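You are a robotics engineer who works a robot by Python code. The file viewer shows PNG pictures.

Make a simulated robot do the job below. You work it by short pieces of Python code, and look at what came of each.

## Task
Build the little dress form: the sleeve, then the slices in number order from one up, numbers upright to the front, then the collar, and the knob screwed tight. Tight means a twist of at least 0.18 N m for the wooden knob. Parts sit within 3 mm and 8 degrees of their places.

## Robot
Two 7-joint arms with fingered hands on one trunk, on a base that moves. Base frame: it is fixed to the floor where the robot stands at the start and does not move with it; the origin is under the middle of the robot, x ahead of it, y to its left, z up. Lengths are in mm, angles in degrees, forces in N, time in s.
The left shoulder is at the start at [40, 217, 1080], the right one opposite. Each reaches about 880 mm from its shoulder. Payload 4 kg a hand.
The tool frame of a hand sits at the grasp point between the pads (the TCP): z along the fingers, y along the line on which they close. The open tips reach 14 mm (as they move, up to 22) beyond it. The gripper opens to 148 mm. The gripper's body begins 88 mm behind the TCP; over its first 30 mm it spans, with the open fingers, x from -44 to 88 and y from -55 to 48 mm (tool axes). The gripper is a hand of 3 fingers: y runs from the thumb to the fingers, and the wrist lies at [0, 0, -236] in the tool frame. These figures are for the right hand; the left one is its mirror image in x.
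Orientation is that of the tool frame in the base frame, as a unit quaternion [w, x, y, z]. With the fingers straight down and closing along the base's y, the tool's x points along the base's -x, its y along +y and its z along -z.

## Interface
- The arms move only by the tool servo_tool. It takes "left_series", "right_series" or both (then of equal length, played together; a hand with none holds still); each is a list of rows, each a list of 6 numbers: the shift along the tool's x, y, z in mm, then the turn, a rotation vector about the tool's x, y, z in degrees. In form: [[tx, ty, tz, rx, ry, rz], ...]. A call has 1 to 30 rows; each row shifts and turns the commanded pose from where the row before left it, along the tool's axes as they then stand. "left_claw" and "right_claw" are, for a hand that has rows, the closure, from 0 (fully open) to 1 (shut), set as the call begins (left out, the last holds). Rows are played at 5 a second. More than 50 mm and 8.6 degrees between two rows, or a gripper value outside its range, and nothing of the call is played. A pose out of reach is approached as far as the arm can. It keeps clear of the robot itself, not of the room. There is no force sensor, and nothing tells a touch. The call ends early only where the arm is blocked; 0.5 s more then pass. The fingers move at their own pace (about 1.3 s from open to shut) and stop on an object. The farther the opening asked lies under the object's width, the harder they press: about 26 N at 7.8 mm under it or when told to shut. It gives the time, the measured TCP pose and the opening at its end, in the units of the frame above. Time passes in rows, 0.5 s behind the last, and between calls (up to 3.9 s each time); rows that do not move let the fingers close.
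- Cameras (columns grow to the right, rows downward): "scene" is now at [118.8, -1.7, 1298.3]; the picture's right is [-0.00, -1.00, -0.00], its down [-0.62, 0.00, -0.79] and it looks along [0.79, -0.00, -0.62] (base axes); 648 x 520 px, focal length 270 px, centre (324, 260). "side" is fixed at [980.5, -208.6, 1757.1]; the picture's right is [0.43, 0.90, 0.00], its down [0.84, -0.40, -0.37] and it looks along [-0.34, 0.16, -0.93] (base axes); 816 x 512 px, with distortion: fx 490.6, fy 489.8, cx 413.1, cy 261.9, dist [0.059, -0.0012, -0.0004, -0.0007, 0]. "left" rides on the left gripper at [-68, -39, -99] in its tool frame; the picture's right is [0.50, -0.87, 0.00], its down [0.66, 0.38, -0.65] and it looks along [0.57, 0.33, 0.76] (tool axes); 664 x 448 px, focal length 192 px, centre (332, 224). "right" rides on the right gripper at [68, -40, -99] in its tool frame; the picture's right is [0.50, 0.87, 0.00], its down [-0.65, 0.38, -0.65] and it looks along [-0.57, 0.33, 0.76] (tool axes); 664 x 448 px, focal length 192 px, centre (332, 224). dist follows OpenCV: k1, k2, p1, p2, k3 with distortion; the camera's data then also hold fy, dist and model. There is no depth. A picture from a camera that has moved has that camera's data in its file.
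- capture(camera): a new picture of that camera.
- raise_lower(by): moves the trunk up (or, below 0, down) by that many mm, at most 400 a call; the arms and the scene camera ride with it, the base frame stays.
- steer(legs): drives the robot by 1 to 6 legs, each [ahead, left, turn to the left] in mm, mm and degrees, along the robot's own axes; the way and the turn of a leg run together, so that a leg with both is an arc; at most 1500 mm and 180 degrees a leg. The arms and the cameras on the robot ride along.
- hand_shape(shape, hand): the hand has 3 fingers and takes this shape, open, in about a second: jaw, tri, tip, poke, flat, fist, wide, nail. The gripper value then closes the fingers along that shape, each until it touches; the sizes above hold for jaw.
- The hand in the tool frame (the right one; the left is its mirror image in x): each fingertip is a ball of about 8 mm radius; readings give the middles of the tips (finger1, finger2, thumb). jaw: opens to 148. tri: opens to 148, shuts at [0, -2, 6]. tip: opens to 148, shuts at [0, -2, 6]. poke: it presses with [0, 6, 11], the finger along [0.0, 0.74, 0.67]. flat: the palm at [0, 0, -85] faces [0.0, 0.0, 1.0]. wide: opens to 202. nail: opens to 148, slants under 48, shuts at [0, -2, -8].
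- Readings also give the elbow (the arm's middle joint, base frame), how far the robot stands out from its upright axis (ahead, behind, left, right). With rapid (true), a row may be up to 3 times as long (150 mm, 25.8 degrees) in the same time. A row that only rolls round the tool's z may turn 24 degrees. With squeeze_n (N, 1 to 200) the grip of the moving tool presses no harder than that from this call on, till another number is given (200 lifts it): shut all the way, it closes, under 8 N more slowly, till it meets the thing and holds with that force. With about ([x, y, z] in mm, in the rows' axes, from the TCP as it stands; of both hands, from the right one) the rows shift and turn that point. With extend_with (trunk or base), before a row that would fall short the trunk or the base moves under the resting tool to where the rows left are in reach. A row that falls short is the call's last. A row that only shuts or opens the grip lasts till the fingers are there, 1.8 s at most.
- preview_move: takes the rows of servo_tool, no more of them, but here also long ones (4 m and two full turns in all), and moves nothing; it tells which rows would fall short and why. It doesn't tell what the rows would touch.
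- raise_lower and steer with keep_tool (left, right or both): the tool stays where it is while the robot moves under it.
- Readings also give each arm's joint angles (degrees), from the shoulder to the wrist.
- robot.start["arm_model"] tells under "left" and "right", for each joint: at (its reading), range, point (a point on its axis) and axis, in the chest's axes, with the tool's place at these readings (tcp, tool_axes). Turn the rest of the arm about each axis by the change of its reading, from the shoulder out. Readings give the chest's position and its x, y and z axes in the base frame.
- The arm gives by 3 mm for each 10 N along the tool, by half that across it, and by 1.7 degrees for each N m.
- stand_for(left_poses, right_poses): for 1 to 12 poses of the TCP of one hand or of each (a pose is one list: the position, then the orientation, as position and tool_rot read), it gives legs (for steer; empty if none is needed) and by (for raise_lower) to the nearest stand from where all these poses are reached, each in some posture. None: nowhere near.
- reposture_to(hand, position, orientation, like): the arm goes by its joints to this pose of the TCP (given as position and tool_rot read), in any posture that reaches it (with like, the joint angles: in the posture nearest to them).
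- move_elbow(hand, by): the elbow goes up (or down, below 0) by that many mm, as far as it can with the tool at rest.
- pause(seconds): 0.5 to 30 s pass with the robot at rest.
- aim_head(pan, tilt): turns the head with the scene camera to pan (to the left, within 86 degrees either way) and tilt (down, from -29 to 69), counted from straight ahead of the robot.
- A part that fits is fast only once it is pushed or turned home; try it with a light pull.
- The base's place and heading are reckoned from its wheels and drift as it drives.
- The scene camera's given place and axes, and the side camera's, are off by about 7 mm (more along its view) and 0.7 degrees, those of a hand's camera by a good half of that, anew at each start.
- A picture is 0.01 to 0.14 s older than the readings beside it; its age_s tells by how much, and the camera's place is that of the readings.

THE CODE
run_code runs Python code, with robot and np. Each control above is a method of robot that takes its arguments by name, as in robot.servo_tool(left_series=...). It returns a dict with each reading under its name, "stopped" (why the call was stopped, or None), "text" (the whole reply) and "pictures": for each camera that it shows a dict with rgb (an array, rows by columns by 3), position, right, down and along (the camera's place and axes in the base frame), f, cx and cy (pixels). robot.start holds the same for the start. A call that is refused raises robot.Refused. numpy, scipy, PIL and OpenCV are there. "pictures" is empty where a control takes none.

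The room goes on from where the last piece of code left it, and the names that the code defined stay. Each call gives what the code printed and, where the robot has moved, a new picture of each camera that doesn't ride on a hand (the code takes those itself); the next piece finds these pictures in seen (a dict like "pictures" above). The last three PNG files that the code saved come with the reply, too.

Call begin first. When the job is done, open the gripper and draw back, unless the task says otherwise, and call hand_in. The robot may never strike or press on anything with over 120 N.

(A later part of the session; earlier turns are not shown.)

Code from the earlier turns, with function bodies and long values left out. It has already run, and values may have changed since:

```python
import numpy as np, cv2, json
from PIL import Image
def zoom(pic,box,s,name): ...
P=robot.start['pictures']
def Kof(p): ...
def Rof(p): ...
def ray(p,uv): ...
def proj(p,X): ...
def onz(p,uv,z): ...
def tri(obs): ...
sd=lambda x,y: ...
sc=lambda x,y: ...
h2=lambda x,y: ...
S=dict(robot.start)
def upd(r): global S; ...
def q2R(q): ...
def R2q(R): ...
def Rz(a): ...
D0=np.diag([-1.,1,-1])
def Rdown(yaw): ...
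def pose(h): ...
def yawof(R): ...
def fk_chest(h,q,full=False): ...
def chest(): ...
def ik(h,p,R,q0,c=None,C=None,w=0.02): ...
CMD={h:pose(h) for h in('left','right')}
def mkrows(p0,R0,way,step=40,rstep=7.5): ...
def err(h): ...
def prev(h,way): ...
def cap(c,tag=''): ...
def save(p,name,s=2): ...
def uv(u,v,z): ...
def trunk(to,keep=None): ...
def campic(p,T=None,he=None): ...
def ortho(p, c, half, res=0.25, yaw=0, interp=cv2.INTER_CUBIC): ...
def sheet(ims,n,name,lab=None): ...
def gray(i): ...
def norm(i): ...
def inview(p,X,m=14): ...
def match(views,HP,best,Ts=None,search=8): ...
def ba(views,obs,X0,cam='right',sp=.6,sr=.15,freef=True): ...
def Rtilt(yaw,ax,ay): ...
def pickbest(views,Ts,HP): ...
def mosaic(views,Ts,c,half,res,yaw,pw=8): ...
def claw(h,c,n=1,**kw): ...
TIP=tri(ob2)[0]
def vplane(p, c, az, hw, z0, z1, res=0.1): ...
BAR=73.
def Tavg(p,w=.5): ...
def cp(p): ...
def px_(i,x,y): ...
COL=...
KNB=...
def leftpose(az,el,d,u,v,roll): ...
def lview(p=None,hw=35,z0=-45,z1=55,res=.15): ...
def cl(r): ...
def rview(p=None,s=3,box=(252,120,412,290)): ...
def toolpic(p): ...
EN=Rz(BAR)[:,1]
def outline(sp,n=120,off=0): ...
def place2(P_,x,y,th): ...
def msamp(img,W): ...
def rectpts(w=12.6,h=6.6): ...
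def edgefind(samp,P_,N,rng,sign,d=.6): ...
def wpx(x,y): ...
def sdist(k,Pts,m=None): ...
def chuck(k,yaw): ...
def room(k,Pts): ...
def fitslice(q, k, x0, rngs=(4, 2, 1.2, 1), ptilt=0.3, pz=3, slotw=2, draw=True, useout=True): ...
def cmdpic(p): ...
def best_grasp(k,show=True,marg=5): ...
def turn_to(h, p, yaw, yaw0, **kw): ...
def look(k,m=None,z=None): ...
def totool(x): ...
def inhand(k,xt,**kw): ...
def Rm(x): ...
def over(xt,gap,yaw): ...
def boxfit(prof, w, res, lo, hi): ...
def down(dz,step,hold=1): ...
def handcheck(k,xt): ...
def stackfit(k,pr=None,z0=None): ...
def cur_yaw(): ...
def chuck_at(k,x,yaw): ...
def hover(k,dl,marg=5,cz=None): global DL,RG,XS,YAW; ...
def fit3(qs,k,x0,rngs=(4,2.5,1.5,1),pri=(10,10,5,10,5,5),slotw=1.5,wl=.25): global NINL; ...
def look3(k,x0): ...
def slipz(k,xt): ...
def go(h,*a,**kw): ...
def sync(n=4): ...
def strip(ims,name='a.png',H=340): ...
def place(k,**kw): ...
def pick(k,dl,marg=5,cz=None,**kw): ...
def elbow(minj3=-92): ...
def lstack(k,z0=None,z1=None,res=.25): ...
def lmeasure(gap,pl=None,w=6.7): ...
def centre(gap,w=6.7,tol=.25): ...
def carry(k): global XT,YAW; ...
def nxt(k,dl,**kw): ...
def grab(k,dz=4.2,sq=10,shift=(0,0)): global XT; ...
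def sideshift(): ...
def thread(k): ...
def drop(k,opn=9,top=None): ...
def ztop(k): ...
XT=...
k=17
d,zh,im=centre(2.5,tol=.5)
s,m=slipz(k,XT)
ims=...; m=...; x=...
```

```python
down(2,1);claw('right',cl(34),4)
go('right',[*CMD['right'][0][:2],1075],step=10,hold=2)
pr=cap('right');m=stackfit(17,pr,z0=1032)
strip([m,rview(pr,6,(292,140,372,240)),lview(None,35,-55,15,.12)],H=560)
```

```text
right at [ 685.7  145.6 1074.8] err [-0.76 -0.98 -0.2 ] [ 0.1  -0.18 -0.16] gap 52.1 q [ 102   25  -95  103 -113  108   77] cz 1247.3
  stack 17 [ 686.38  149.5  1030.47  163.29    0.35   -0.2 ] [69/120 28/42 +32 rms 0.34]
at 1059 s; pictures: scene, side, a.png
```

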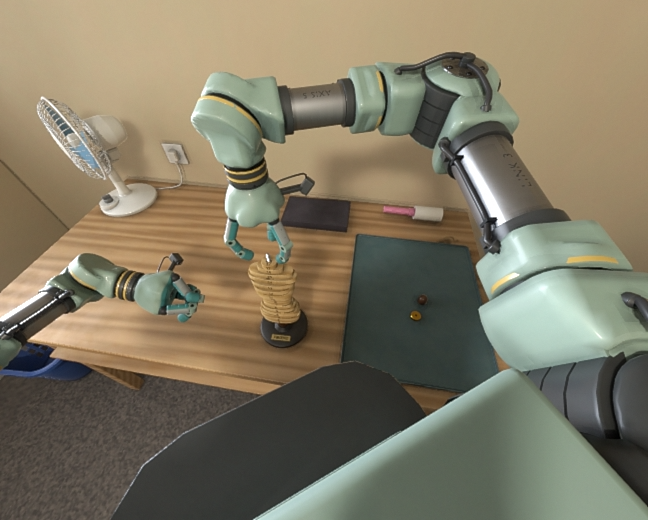

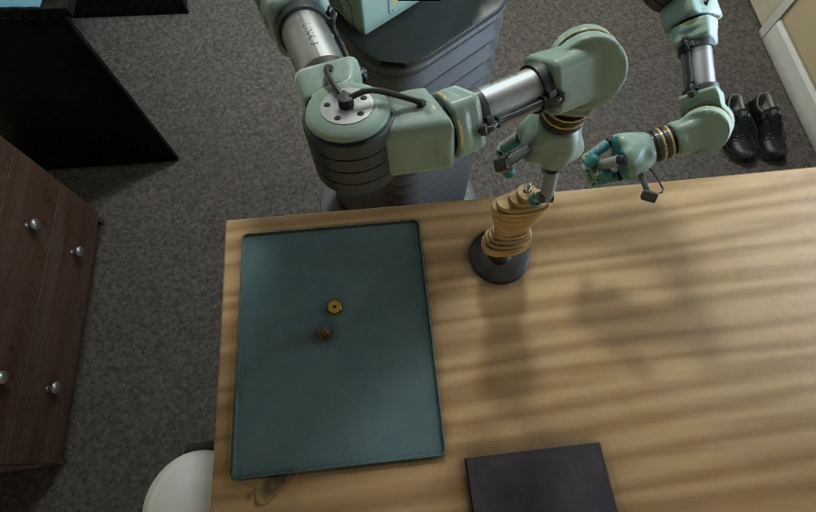

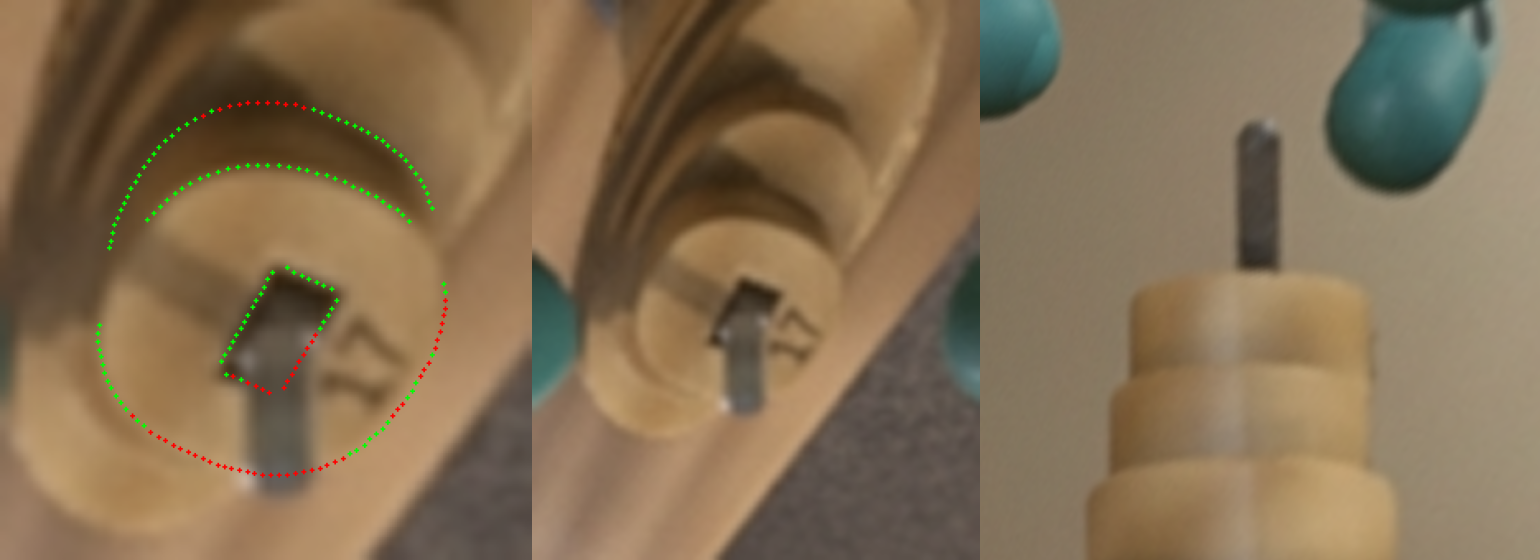

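```python
go('right',[TIP[0],TIP[1],1095],73,step=10,hold=1)
claw('right',cl(28),3)
def lgrid(z0=0,z1=70,hw=55,res=.15):
    im=lview(None,hw,z0,z1,res);zt=Tavg(dict(cmd=CMD['right'],tcp=pose('right')))[0][2]-TIP[2]
    for d in (0,5,10,15,20): y=int((z1-zt+d)/res);cv2.line(im,(0,y),(im.shape[1],y),(255,0,0) if d==0 else (255,255,0),1)
    return im
a=lgrid();print(S['right_fingertips'])
upd(robot.hand_shape(shape='nail',hand='right'));claw('right',.72,4);b=lgrid();print(S['right_fingertips'],S['right_finger_gap'])
claw('right',.8,4);c=lgrid();print(S['right_fingertips'],S['right_finger_gap'])
sheet([a,b,c,rview(None,3,(232,150,432,300))],2,'a.png')
```

```text
right at [ 682.5  147.  1095.9] err [-3.08 -0.92  0.9 ] [0.   0.   0.26] gap 52.1 q [ 104   26  -94  104 -112  109   74] cz 1247.3
[[24.2, 14.0, 5.8], [-24.3, 13.8, 6.3], [0.1, -28.3, 6.3]]
[[24.9, 14.8, -8.4], [-25.1, 14.3, -9.0], [0.3, -28.7, -7.4]] 41.5
[[18.7, 10.7, -8.3], [-20.5, 11.5, -8.5], [0.3, -23.5, -8.4]] 28.7
at 1069 s; pictures: scene, side, a.png
```

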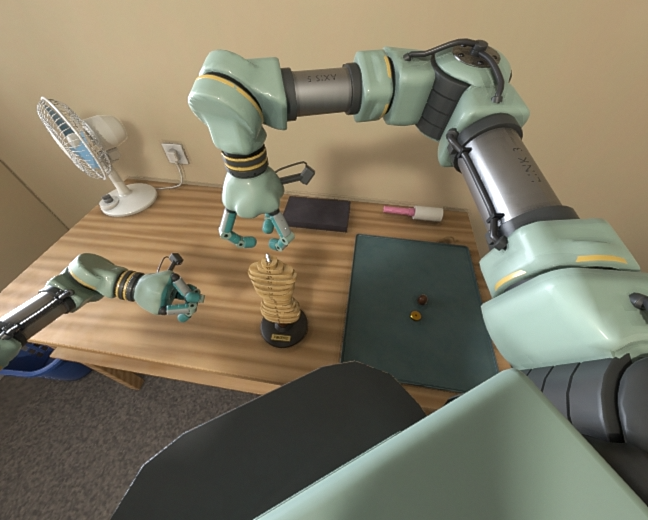

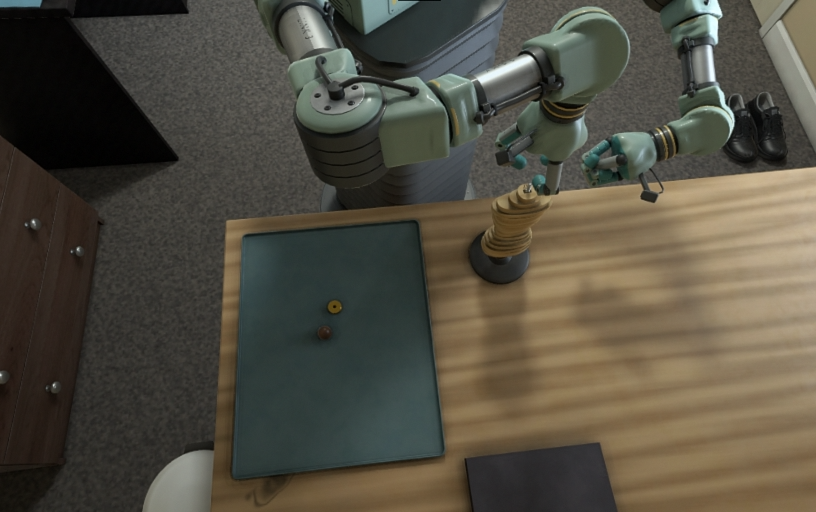

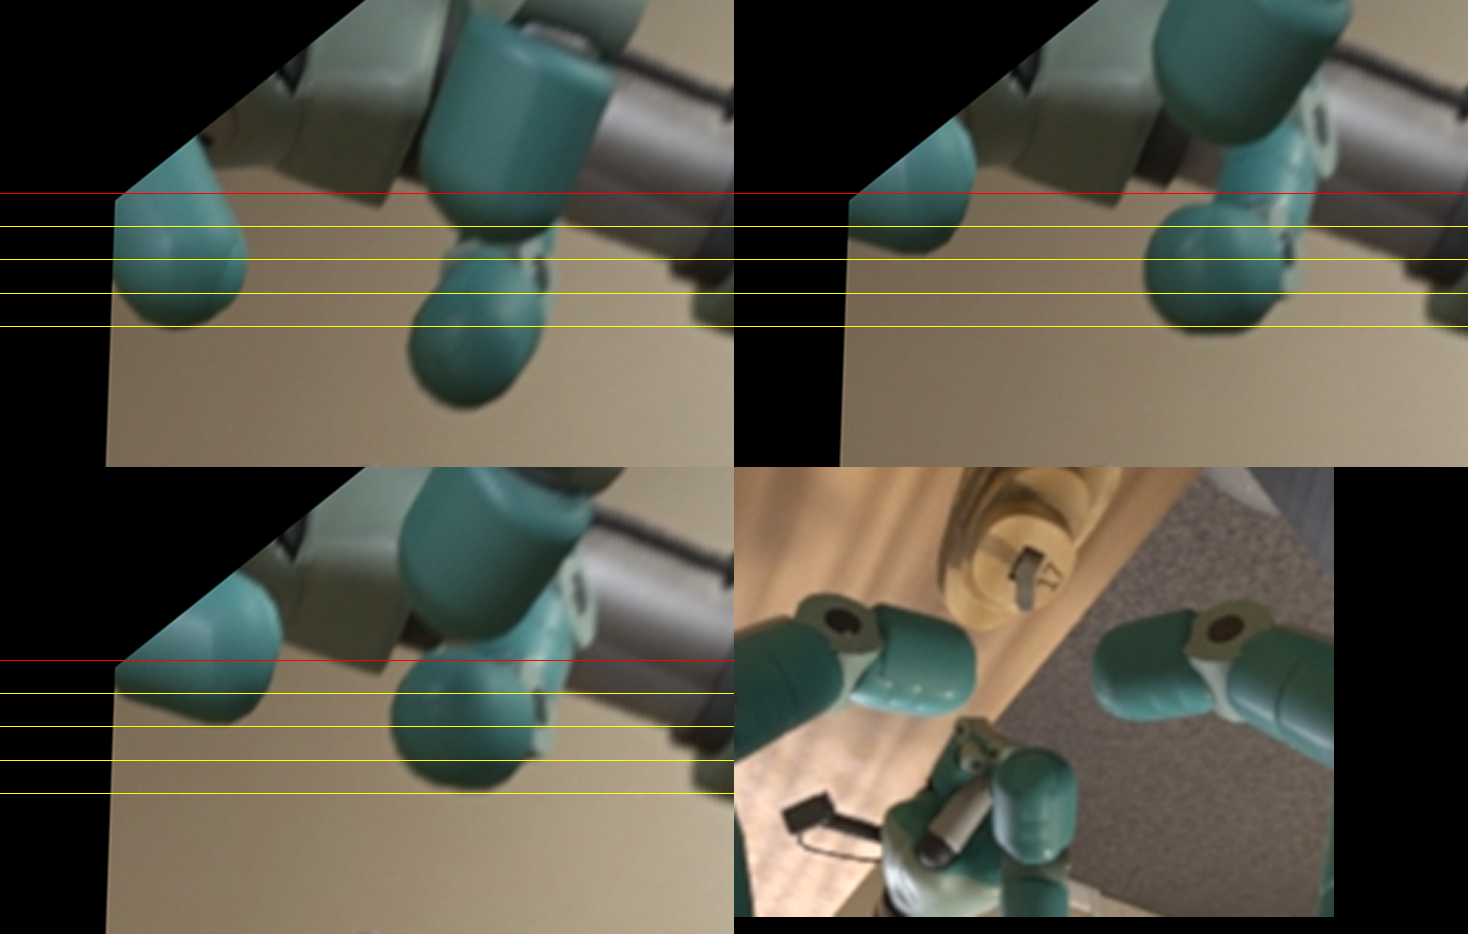

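```python
claw('right',.71,2)
go('right',[660,20,1110],73,quiet=True);elbow();sync()
go('right',[*COL[:2],790],70,via=[([650,-150,950],70),([*COL[:2],850],70)],step=30,hold=2);YAW=70
def holec(p,X,r=3.2,res=.1,half=9):
    I=ortho(p,X,half,res).astype(np.float32)[...,0];n=int(r/res)
    yy,xx=np.mgrid[-n-12:n+13,-n-12:n+13];d=np.hypot(xx,yy)*res
    K=((d>r+.2)&(d<r+1.2))/((d>r+.2)&(d<r+1.2)).sum()-((d<r-.2)&(d>r-1.5))/((d<r-.2)&(d>r-1.5)).sum()
    F=cv2.filter2D(I,-1,K.astype(np.float32));m_=n+8;F[:m_]=F[-m_:]=0;F[:,:m_]=F[:,-m_:]=0
    y,x=np.unravel_index(F.argmax(),F.shape);return np.array(X)+[x*res-half,half-y*res,0],F.max()
p1=cap('right');h1,s=holec(cmdpic(p1),COL);print(h1,s)
go('right',[*h1[:2],768],step=8,hold=2)
p2=cap('right');h2_,s=holec(cmdpic(p2),COL);print(h2_,s,tri([(cmdpic(p1),proj(cmdpic(p1),h1)),(cmdpic(p2),proj(cmdpic(p2),h2_))]))
q=cmdpic(p2);im=rview(p2,8,(292,170,372,250))
for z,col in((0,(255,0,0)),(-8,(0,255,255))):
    t=np.linspace(0,2*np.pi,50);u=(proj(q,h2_+np.c_[14.5*np.cos(t),14.5*np.sin(t),0*t+z])-[292,170]+.5)*8-.5
    for a in u: cv2.circle(im,tuple(int(b) for b in a),1,col,-1)
Image.fromarray(im).save('a.png')
```

```text
right at [ 644.2 -224.2  787. ] err [-0.09 -0.65 -3.  ] [ 0.09  0.07 -0.2 ] gap 41.6 q [  75   75 -117  110 -129   62   62] cz 1245.1
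[ 643.99 -221.35  761.01] 43.059574
right at [ 643.7 -220.9  767.1] err [-0.29  0.45 -0.9 ] [ 0.09  0.07 -0.2 ] gap 41.6 q [  72   73 -117  108 -129   59   65] cz 1245.1
[ 643.69 -223.15  761.01] 38.20957 (array([ 641.93, -210.9 ,  745.83]), [array([ 0.4, -0. ]), array([-0.4,  0. ])])
at 1078 s; pictures: scene, side, a.png
```

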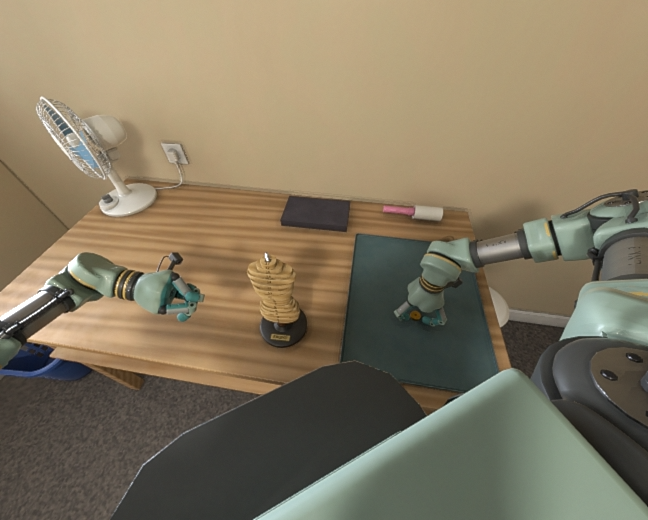

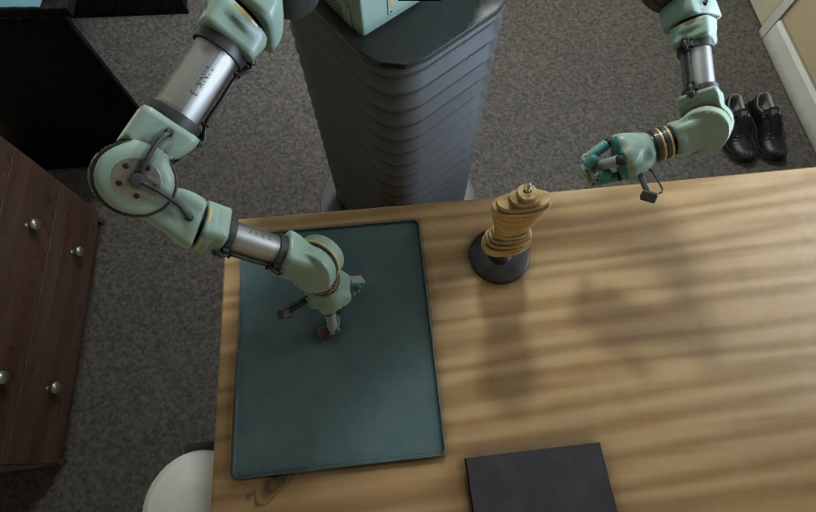

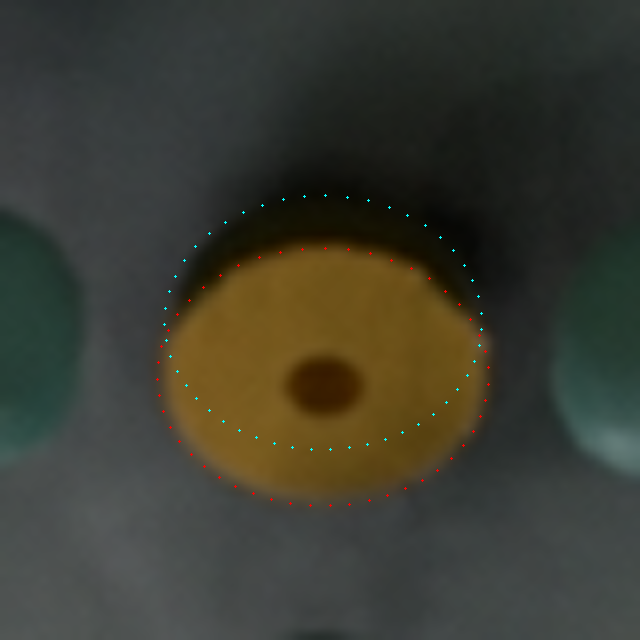

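```python
go('right',[*h2_[:2],810],step=10)
go('right',[*h2_[:2],800],109,hold=2);YAW=109
p=cap('right');q=cp(p);im=rview(p,4,(232,40,432,240))
for X in (KNB,COL):
    u=(proj(q,X)-[232,40]+.5)*4-.5;cv2.circle(im,tuple(int(b) for b in u),3,(255,0,0),-1)
s_=cap('side')
strip([im]+[cv2.resize(i[290:350,305:355],None,fx=8,fy=8,interpolation=cv2.INTER_CUBIC) for i in (P['side']['rgb'],s_['rgb'])],H=600)
```

```text
right at [ 642.9 -225.   808.9] err [-0.79 -1.85 -1.1 ] [ 0.09  0.07 -0.2 ] gap 41.6 q [  76   77 -115  113 -129   66   60] cz 1245.1
right at [ 644.2 -224.2  798.5] err [ 0.51 -1.05 -1.5 ] [ 0.21 -0.29  0.06] gap 41.6 q [  81   76 -122  112 -128   62   24] cz 1243.3
at 1082 s; pictures: scene, side, a.png
```

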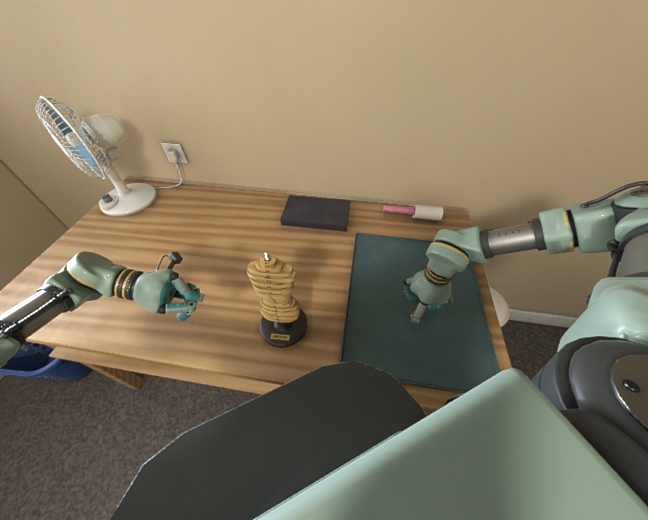

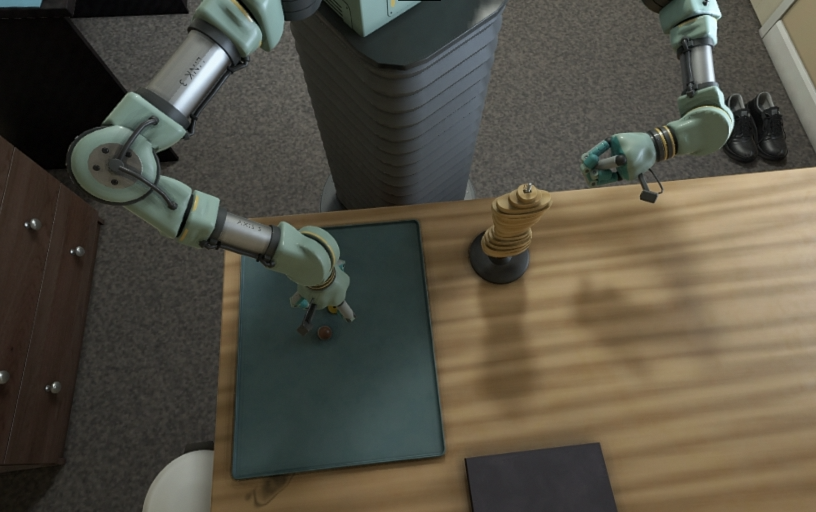

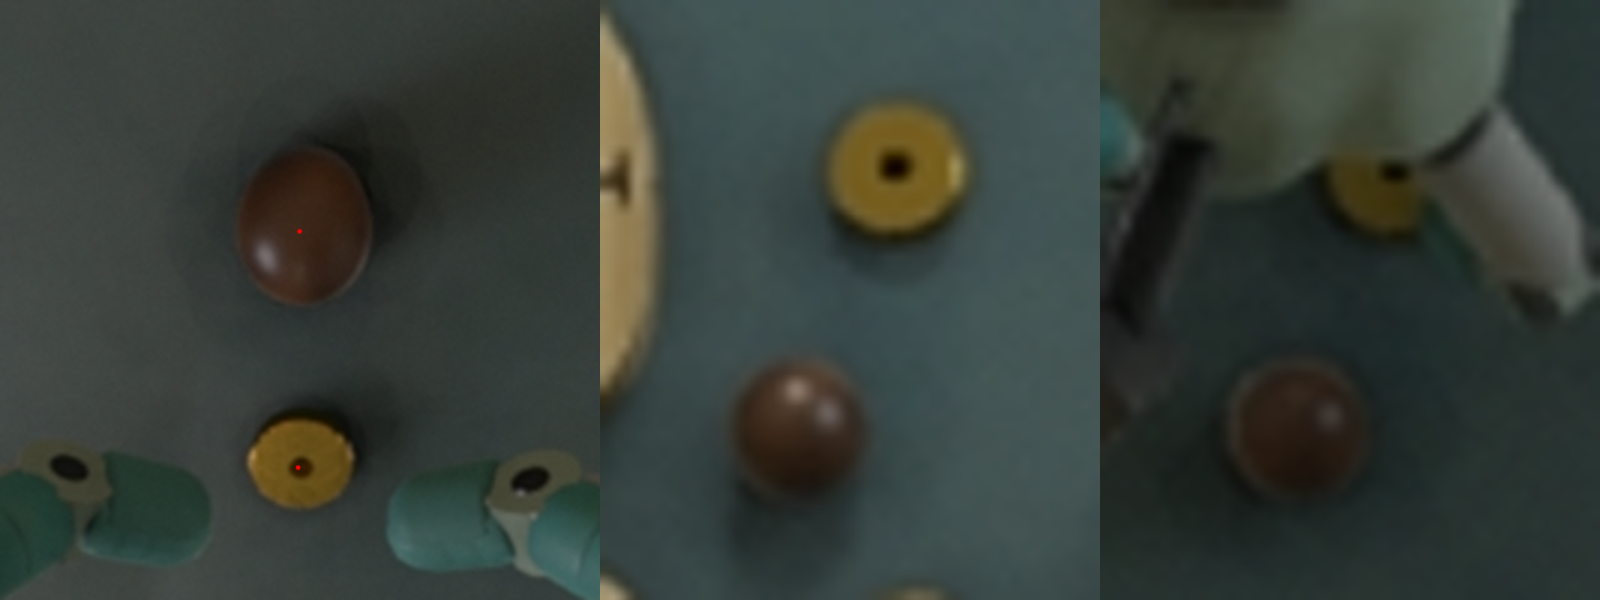

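```python
h1,s=holec(cmdpic(p),COL+[0,0,1]);go('right',[*h1[:2],768],step=8,hold=2)
p=cap('right');h1,s=holec(cmdpic(p),h1);print(h1)
go('right',[*h1[:2],763],step=2,hold=2);z0=err('right')[0][2]
for z in np.arange(762,750,-1.):
    go('right',[*h1[:2],z],hold=1,quiet=True,check=False);p=cap('right');hh,s=holec(cmdpic(p),h1)
    rad=(hh-h1)@Rdown(109)@[-.866,.5,0]
    print(z,pose('right')[0][2],round(err('right')[0][2]-z0,1),round(rad,1),np.array(S['right_fingertips'])[:,2])
    if err('right')[0][2]-z0>1.6 and rad<-.8: break
Image.fromarray(rview(p,5,(252,160,412,290))).save('a.png')
```

```text
right at [ 644.3 -223.7  766.9] err [ 0.51  0.05 -1.1 ] [ 0.28 -0.2   0.06] gap 41.6 q [  76   72 -122  108 -128   57   27] cz 1243.3
[ 643.99 -224.65  762.01]
right at [ 645.6 -225.5  763.3] err [ 1.61 -0.85  0.3 ] [ 0.28 -0.2   0.06] gap 41.6 q [  75   72 -122  108 -128   56   27] cz 1243.3
762.0 761.4 -0.9 0.5 [-8.5 -7.2 -8. ]
761.0 760.8 -0.5 1.1 [-8.5 -7.2 -8. ]
760.0 758.4 -1.9 1.6 [-8.5 -7.2 -8. ]
759.0 759.3 0.0 1.1 [-8.5 -7.2 -8. ]
758.0 755.2 -3.1 1.4 [-8.5 -7.2 -8. ]
757.0 755.3 -2.0 1.6 [-8.5 -7.2 -8. ]
756.0 755.2 -1.1 0.9 [-8.5 -7.2 -8. ]
755.0 755.2 -0.1 1.1 [-8.5 -7.2 -8. ]
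754.0 754.8 0.5 -0.2 [-8.  -8.4 -8. ]
753.0 755.1 1.8 -1.4 [-8.  -8.  -7.8]
at 1096 s; pictures: scene, side, a.png
```

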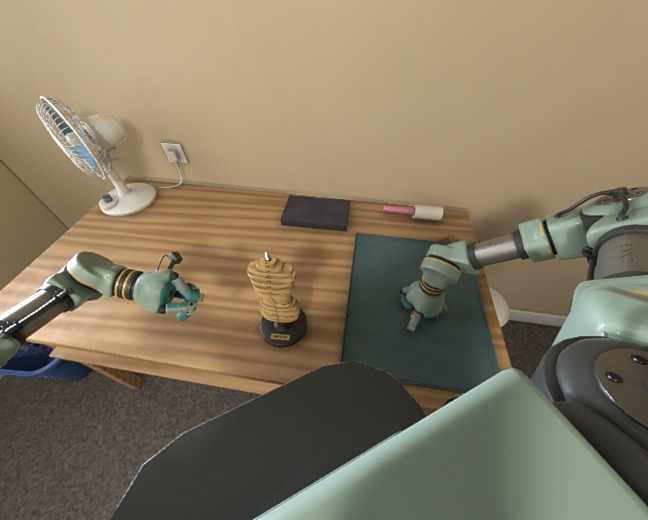

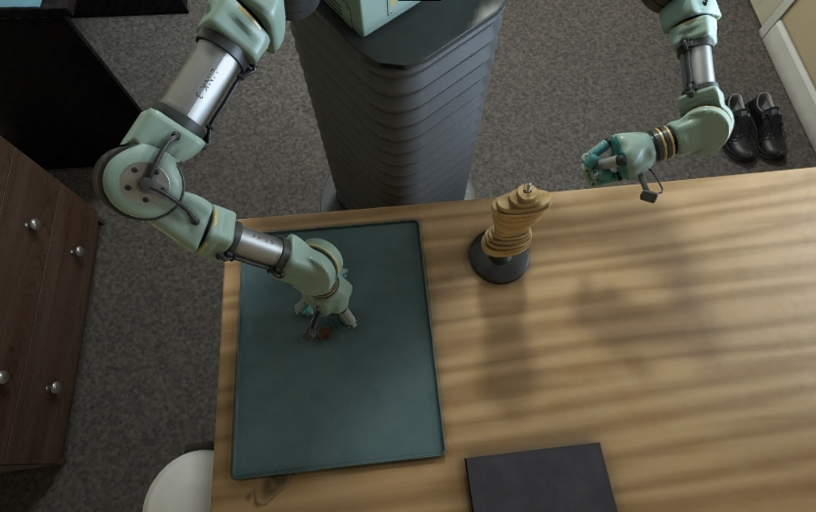

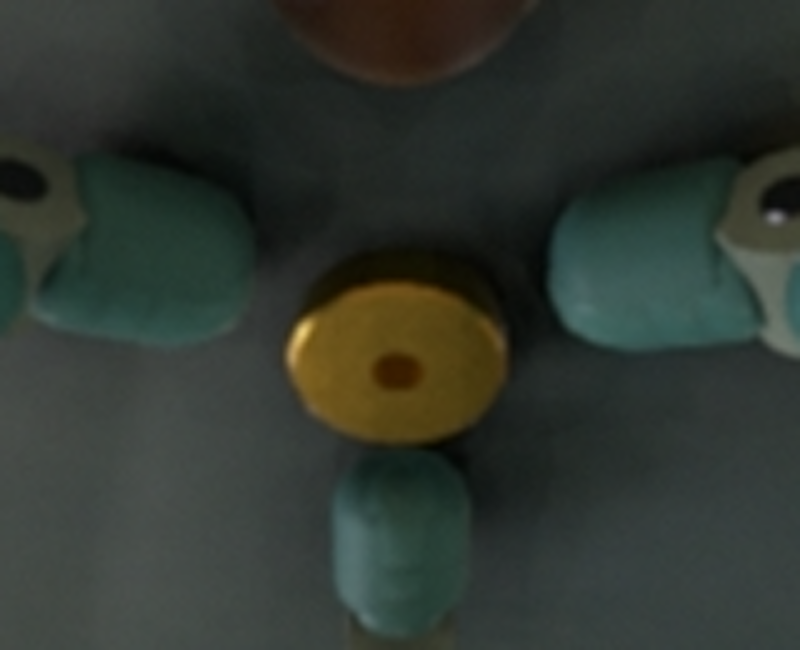

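```python
go('right',[*h1[:2],755.2],hold=1)
claw('right',1,9,squeeze_n=5);print(S['right_finger_gap'],S['right_fingertips'])
a=rview(None,5,(272,170,392,280))
go('right',CMD['right'][0]+[0,0,24],step=8,hold=3);print(S['right_finger_gap'],S['right_fingertips'])
b=rview(None,5,(272,170,392,280))
upd(robot.pause(seconds=3));c=rview(None,5,(272,170,392,280))
strip([a,b,c],H=500)
```

```text
right at [ 644.4 -225.3  755.5] err [ 0.41 -0.65  0.3 ] [ 0.09 -0.07 -0.04] gap 41.7 q [  74   71 -122  106 -128   55   27] cz 1243.3
24.5 [[15.3, 9.2, -8.2], [-17.0, 9.3, -7.5], [-0.4, -21.7, -8.8]]
right at [ 644.5 -224.1  777.1] err [ 0.51  0.55 -2.1 ] [ 0.19 -0.13 -0.04] gap 24.5 q [  77   74 -121  110 -128   59   25] cz 1243.3
24.5 [[15.3, 9.2, -8.2], [-17.0, 9.3, -7.5], [-0.4, -21.7, -8.8]]
at 1105 s; pictures: scene, side, a.png
```

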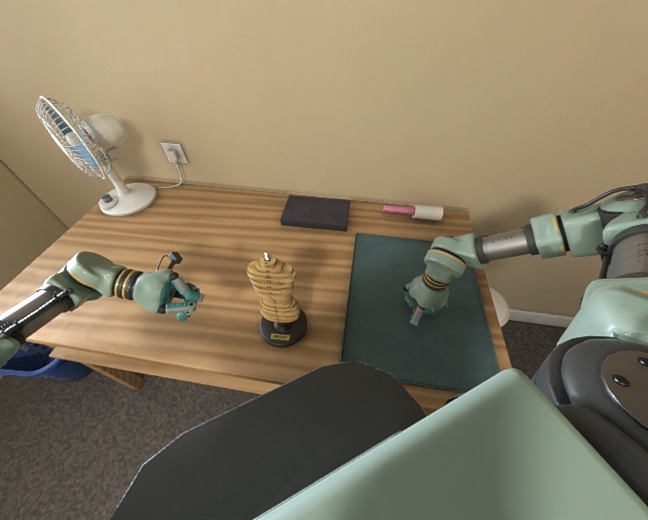

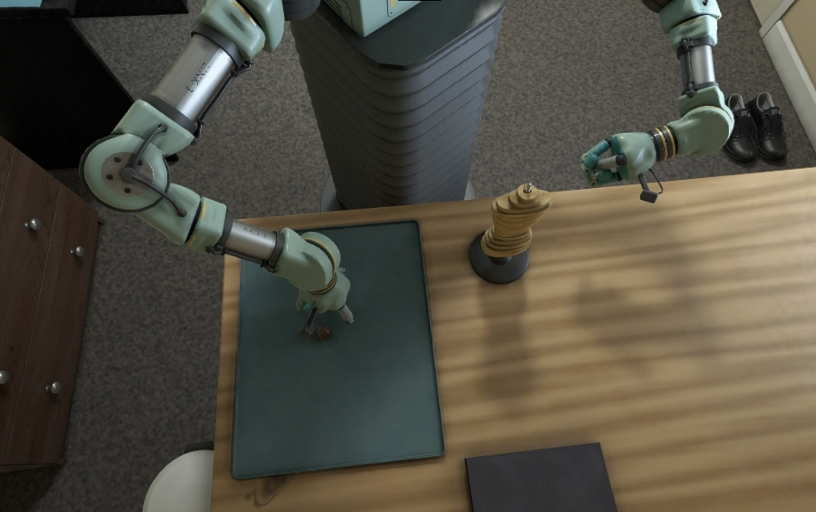

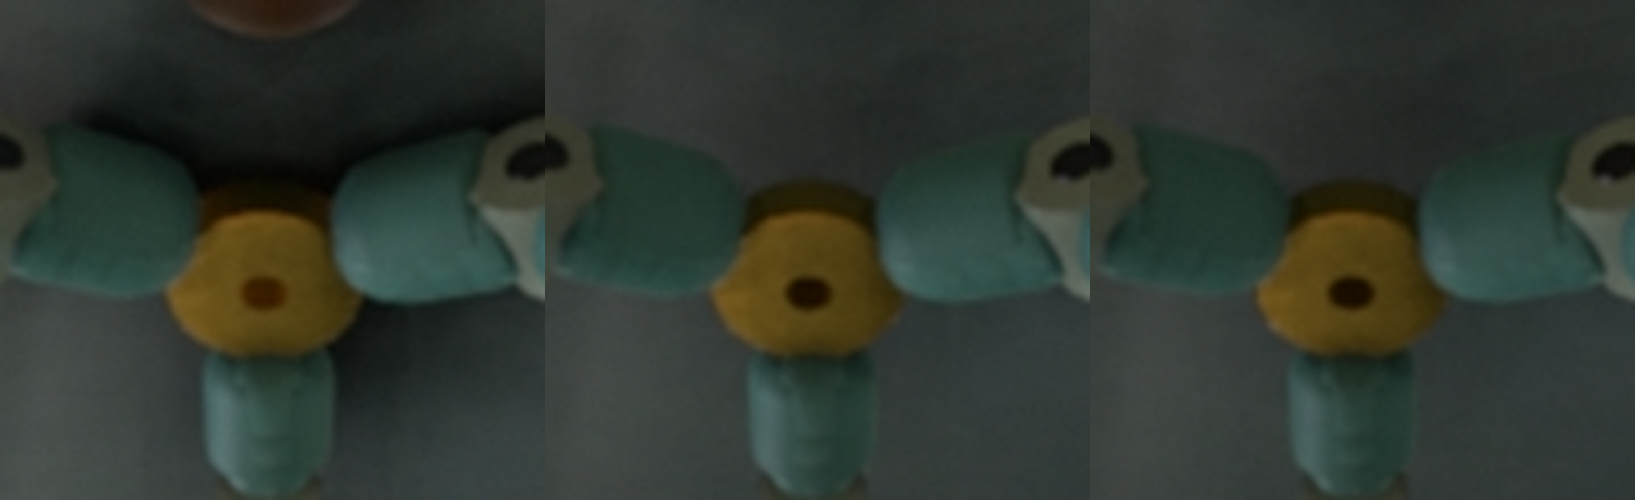

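```python
HT,s=holec(toolpic(cap('right')),[0,0,5.8]);print(HT,s)
yp=133;YAW=yp
def overc(gap): return np.r_[TIP[:2]-(Rz(yp)@HT)[:2],TIP[2]+gap+2.5]
go('right',[650,-20,1100],yp,via=[([644,-224,860],109),([650,-120,1000],120)],step=20,hold=1,quiet=True)
go('right',[*overc(0)[:2],1100],step=20,hold=1,quiet=True)
go('right',overc(24),step=8,hold=2,quiet=True);sync(3);go('right',overc(24),hold=2)
pr=cap('right');HT,s=holec(toolpic(pr),HT);print(HT,s)
strip([lview(None,30,-25,45,.12),rview(pr,6,(282,150,382,270))],H=600)
```

```text
[ 2.2 -0.2  5.8] 42.786644
right at [ 685.4  145.5 1080.8] err [-1.53 -0.68 -0.07] [ 0.    0.   -0.29] gap 23.9 q [ 107   26 -100  104 -107  102   17] cz 1242.7
[ 1.7 -0.2  5.8] 114.55983
at 1116 s; pictures: scene, side, a.png
```

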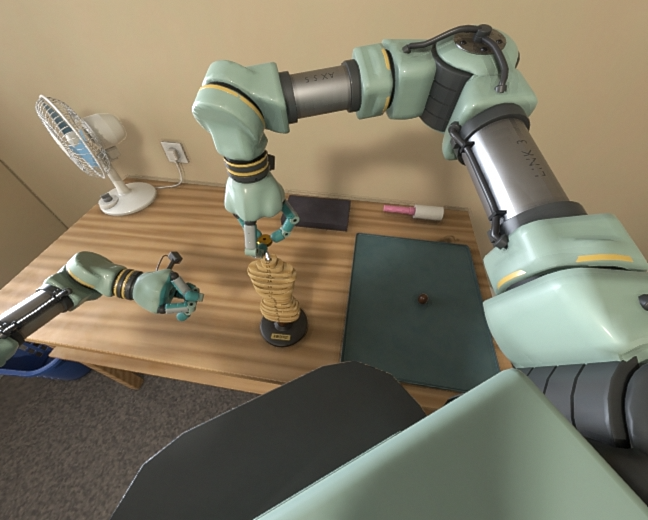

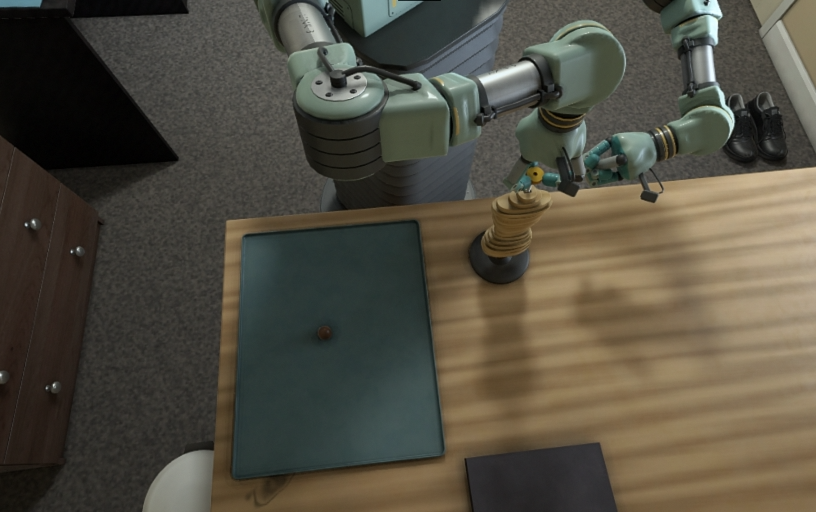

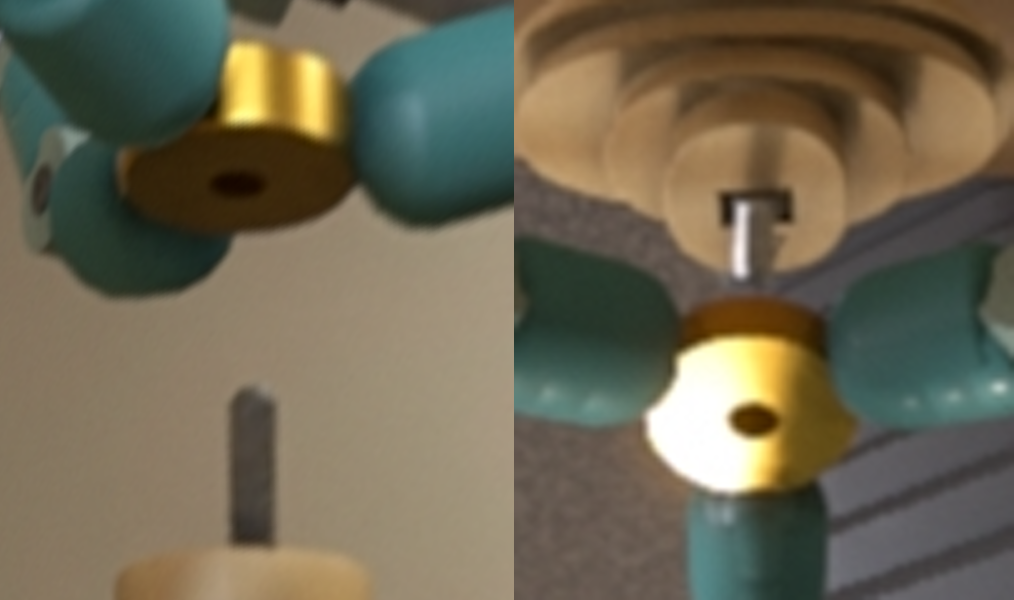

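```python
def rvert(pr,c,z0=-35,z1=25,hw=18,res=.1):
    # vertical plane through the held part's axis, as the right camera sees it (image right = +EB)
    q=cmdpic(pr);im=vplane(q,[c[0],c[1],TIP[2]],BAR,hw,z0,z1,res);cv2.line(im,(int(hw/res),0),(int(hw/res),im.shape[0]),(255,0,0),1);return im
def hworld(): return CMD['right'][0]+CMD['right'][1]@D0@HT
def lhole(gap,w=6.0):
    pl=cap('left');cs,ss,*_=lmeasure(1,pl);I=vplane(cp(pl),TIP,BAR+90,14,-22,22,.1).astype(np.float32);row=lambda z:int((22-z)*10)
    K=np.zeros((61,101),np.float32);cv2.ellipse(K,(50,30),(42,21),0,0,360,1,-1);Ki=np.zeros_like(K);cv2.ellipse(Ki,(50,30),(30,11),0,0,360,1,-1);K-=Ki;K[40:]=0
    F=cv2.filter2D(I[...,0],-1,K/K.sum()-Ki/Ki.sum());F[:row(gap+3)]=-99;F[row(max(gap-3,.8)):]=-99;F[:,:90]=F[:,-90:]=-99
    y,x=np.unravel_index(F.argmax(),F.shape);ch=(x-140)*.1;im=I.astype(np.uint8);cv2.circle(im,(int(x),int(y)),2,(0,255,0),-1);cv2.line(im,(int(140+cs*10),row(-3)),(int(140+cs*10),row(-12)),(255,0,0),1)
    print(f'  stud {cs:.2f} hole {ch:.2f} gap {22-y*.1:.1f} score {F.max():.0f}');return ch-cs,22-y*.1,im
go('right',CMD['right'][0]+EN*1.6-[0,0,17],step=4,hold=2)
d,zh,im=lhole(6.5);pr=cap('right');HT,s=holec(toolpic(pr),HT);print(HT)
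strip([im,rvert(pr,hworld())],H=600)
```

```text
right at [ 686.1  147.3 1063.3] err [ 0.7   0.66 -0.57] [ 0.    0.   -0.29] gap 24.2 q [ 105   26 -100  104 -109  100   18] cz 1242.7
  stud -0.56 hole -1.10 gap 7.0 score 19
[2.4 0.3 5.8]
at 1118 s; pictures: scene, side, a.png
```

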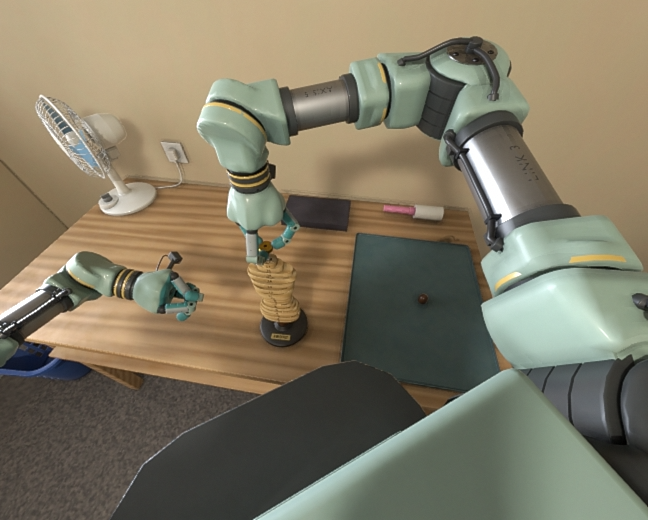

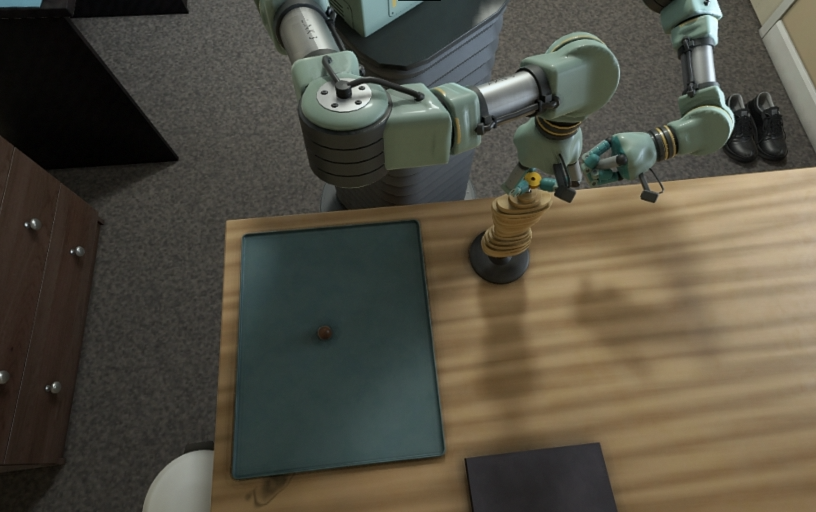

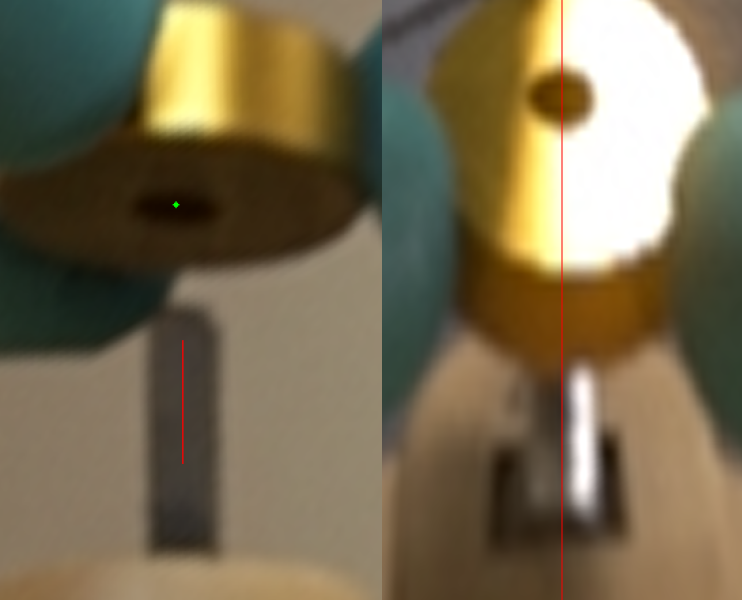

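```python
go('right',CMD['right'][0]+EN*.4-[0,0,4.5],step=1.5,hold=2,quiet=True)
for it in range(4):
    d,zh,im=lhole(2.5)
    if abs(d)<.5: break
    go('right',CMD['right'][0]-EN*d*.7,hold=2,quiet=True)
pr=cap('right');ims=[im,rvert(pr,hworld())]
down(zh+2,1,2);pr=cap('right');print(holec(toolpic(pr),HT),err('right')[0]);ims+=[lview(None,18,-25,22,.1),rvert(pr,hworld())]
strip(ims,H=500)
```

```text
stud -0.56 hole -0.20 gap 5.5 score 42
(array([ 1.6, -0.7,  5.8]), np.float32(120.55428)) [ 0.48 -0.86 -0.57]
at 1123 s; pictures: scene, side, a.png
```

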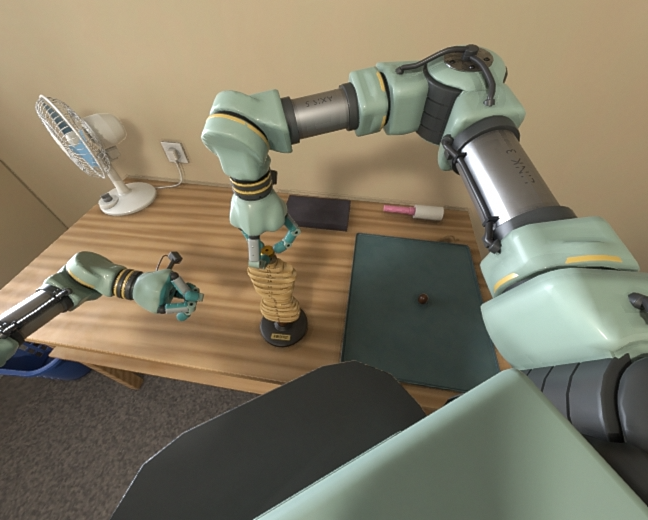

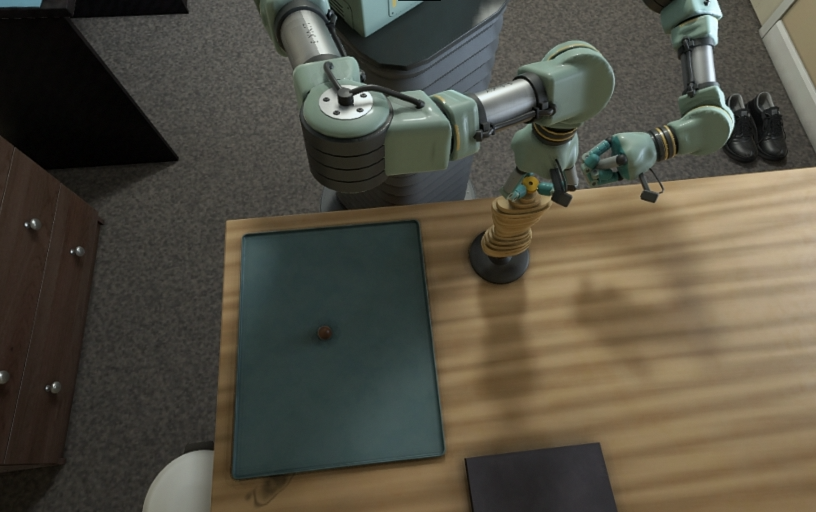

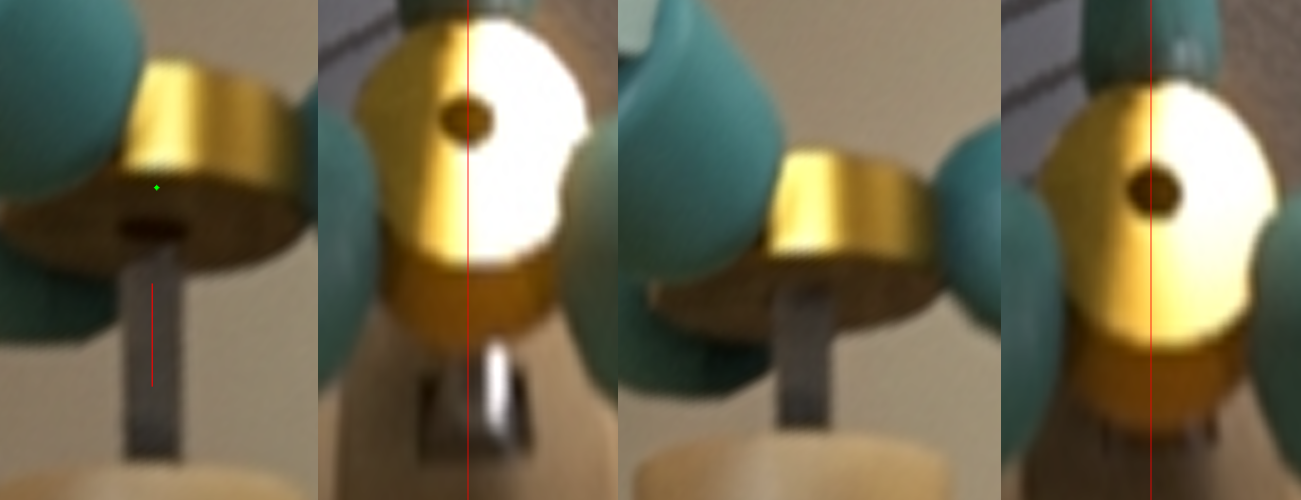

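```python
down(13,1.5,2);ims=[lview(None,30,-50,12,.1)];print(holec(toolpic(cap('right')),HT),err('right')[0])
claw('right',.70,5);print(S['right_fingertips'])
go('right',[*CMD['right'][0][:2],1075],step=8,hold=2)
ims+=[lview(None,30,-50,12,.1),rview(None,6,(292,150,372,250))];strip(ims,H=560)
```

```text
(array([1.1, 0.2, 5.8]), np.float32(50.08677)) [-0.12  0.44  0.63]
[[26.2, 14.9, -8.2], [-25.9, 14.7, -7.8], [0.1, -30.0, -7.1]]
right at [ 685.3  147.7 1075.7] err [0.28 0.94 0.7 ] [ 0.    0.   -0.29] gap 46.3 q [ 107   26 -100  104 -108  101   17] cz 1242.7
at 1130 s; pictures: scene, side, a.png
```

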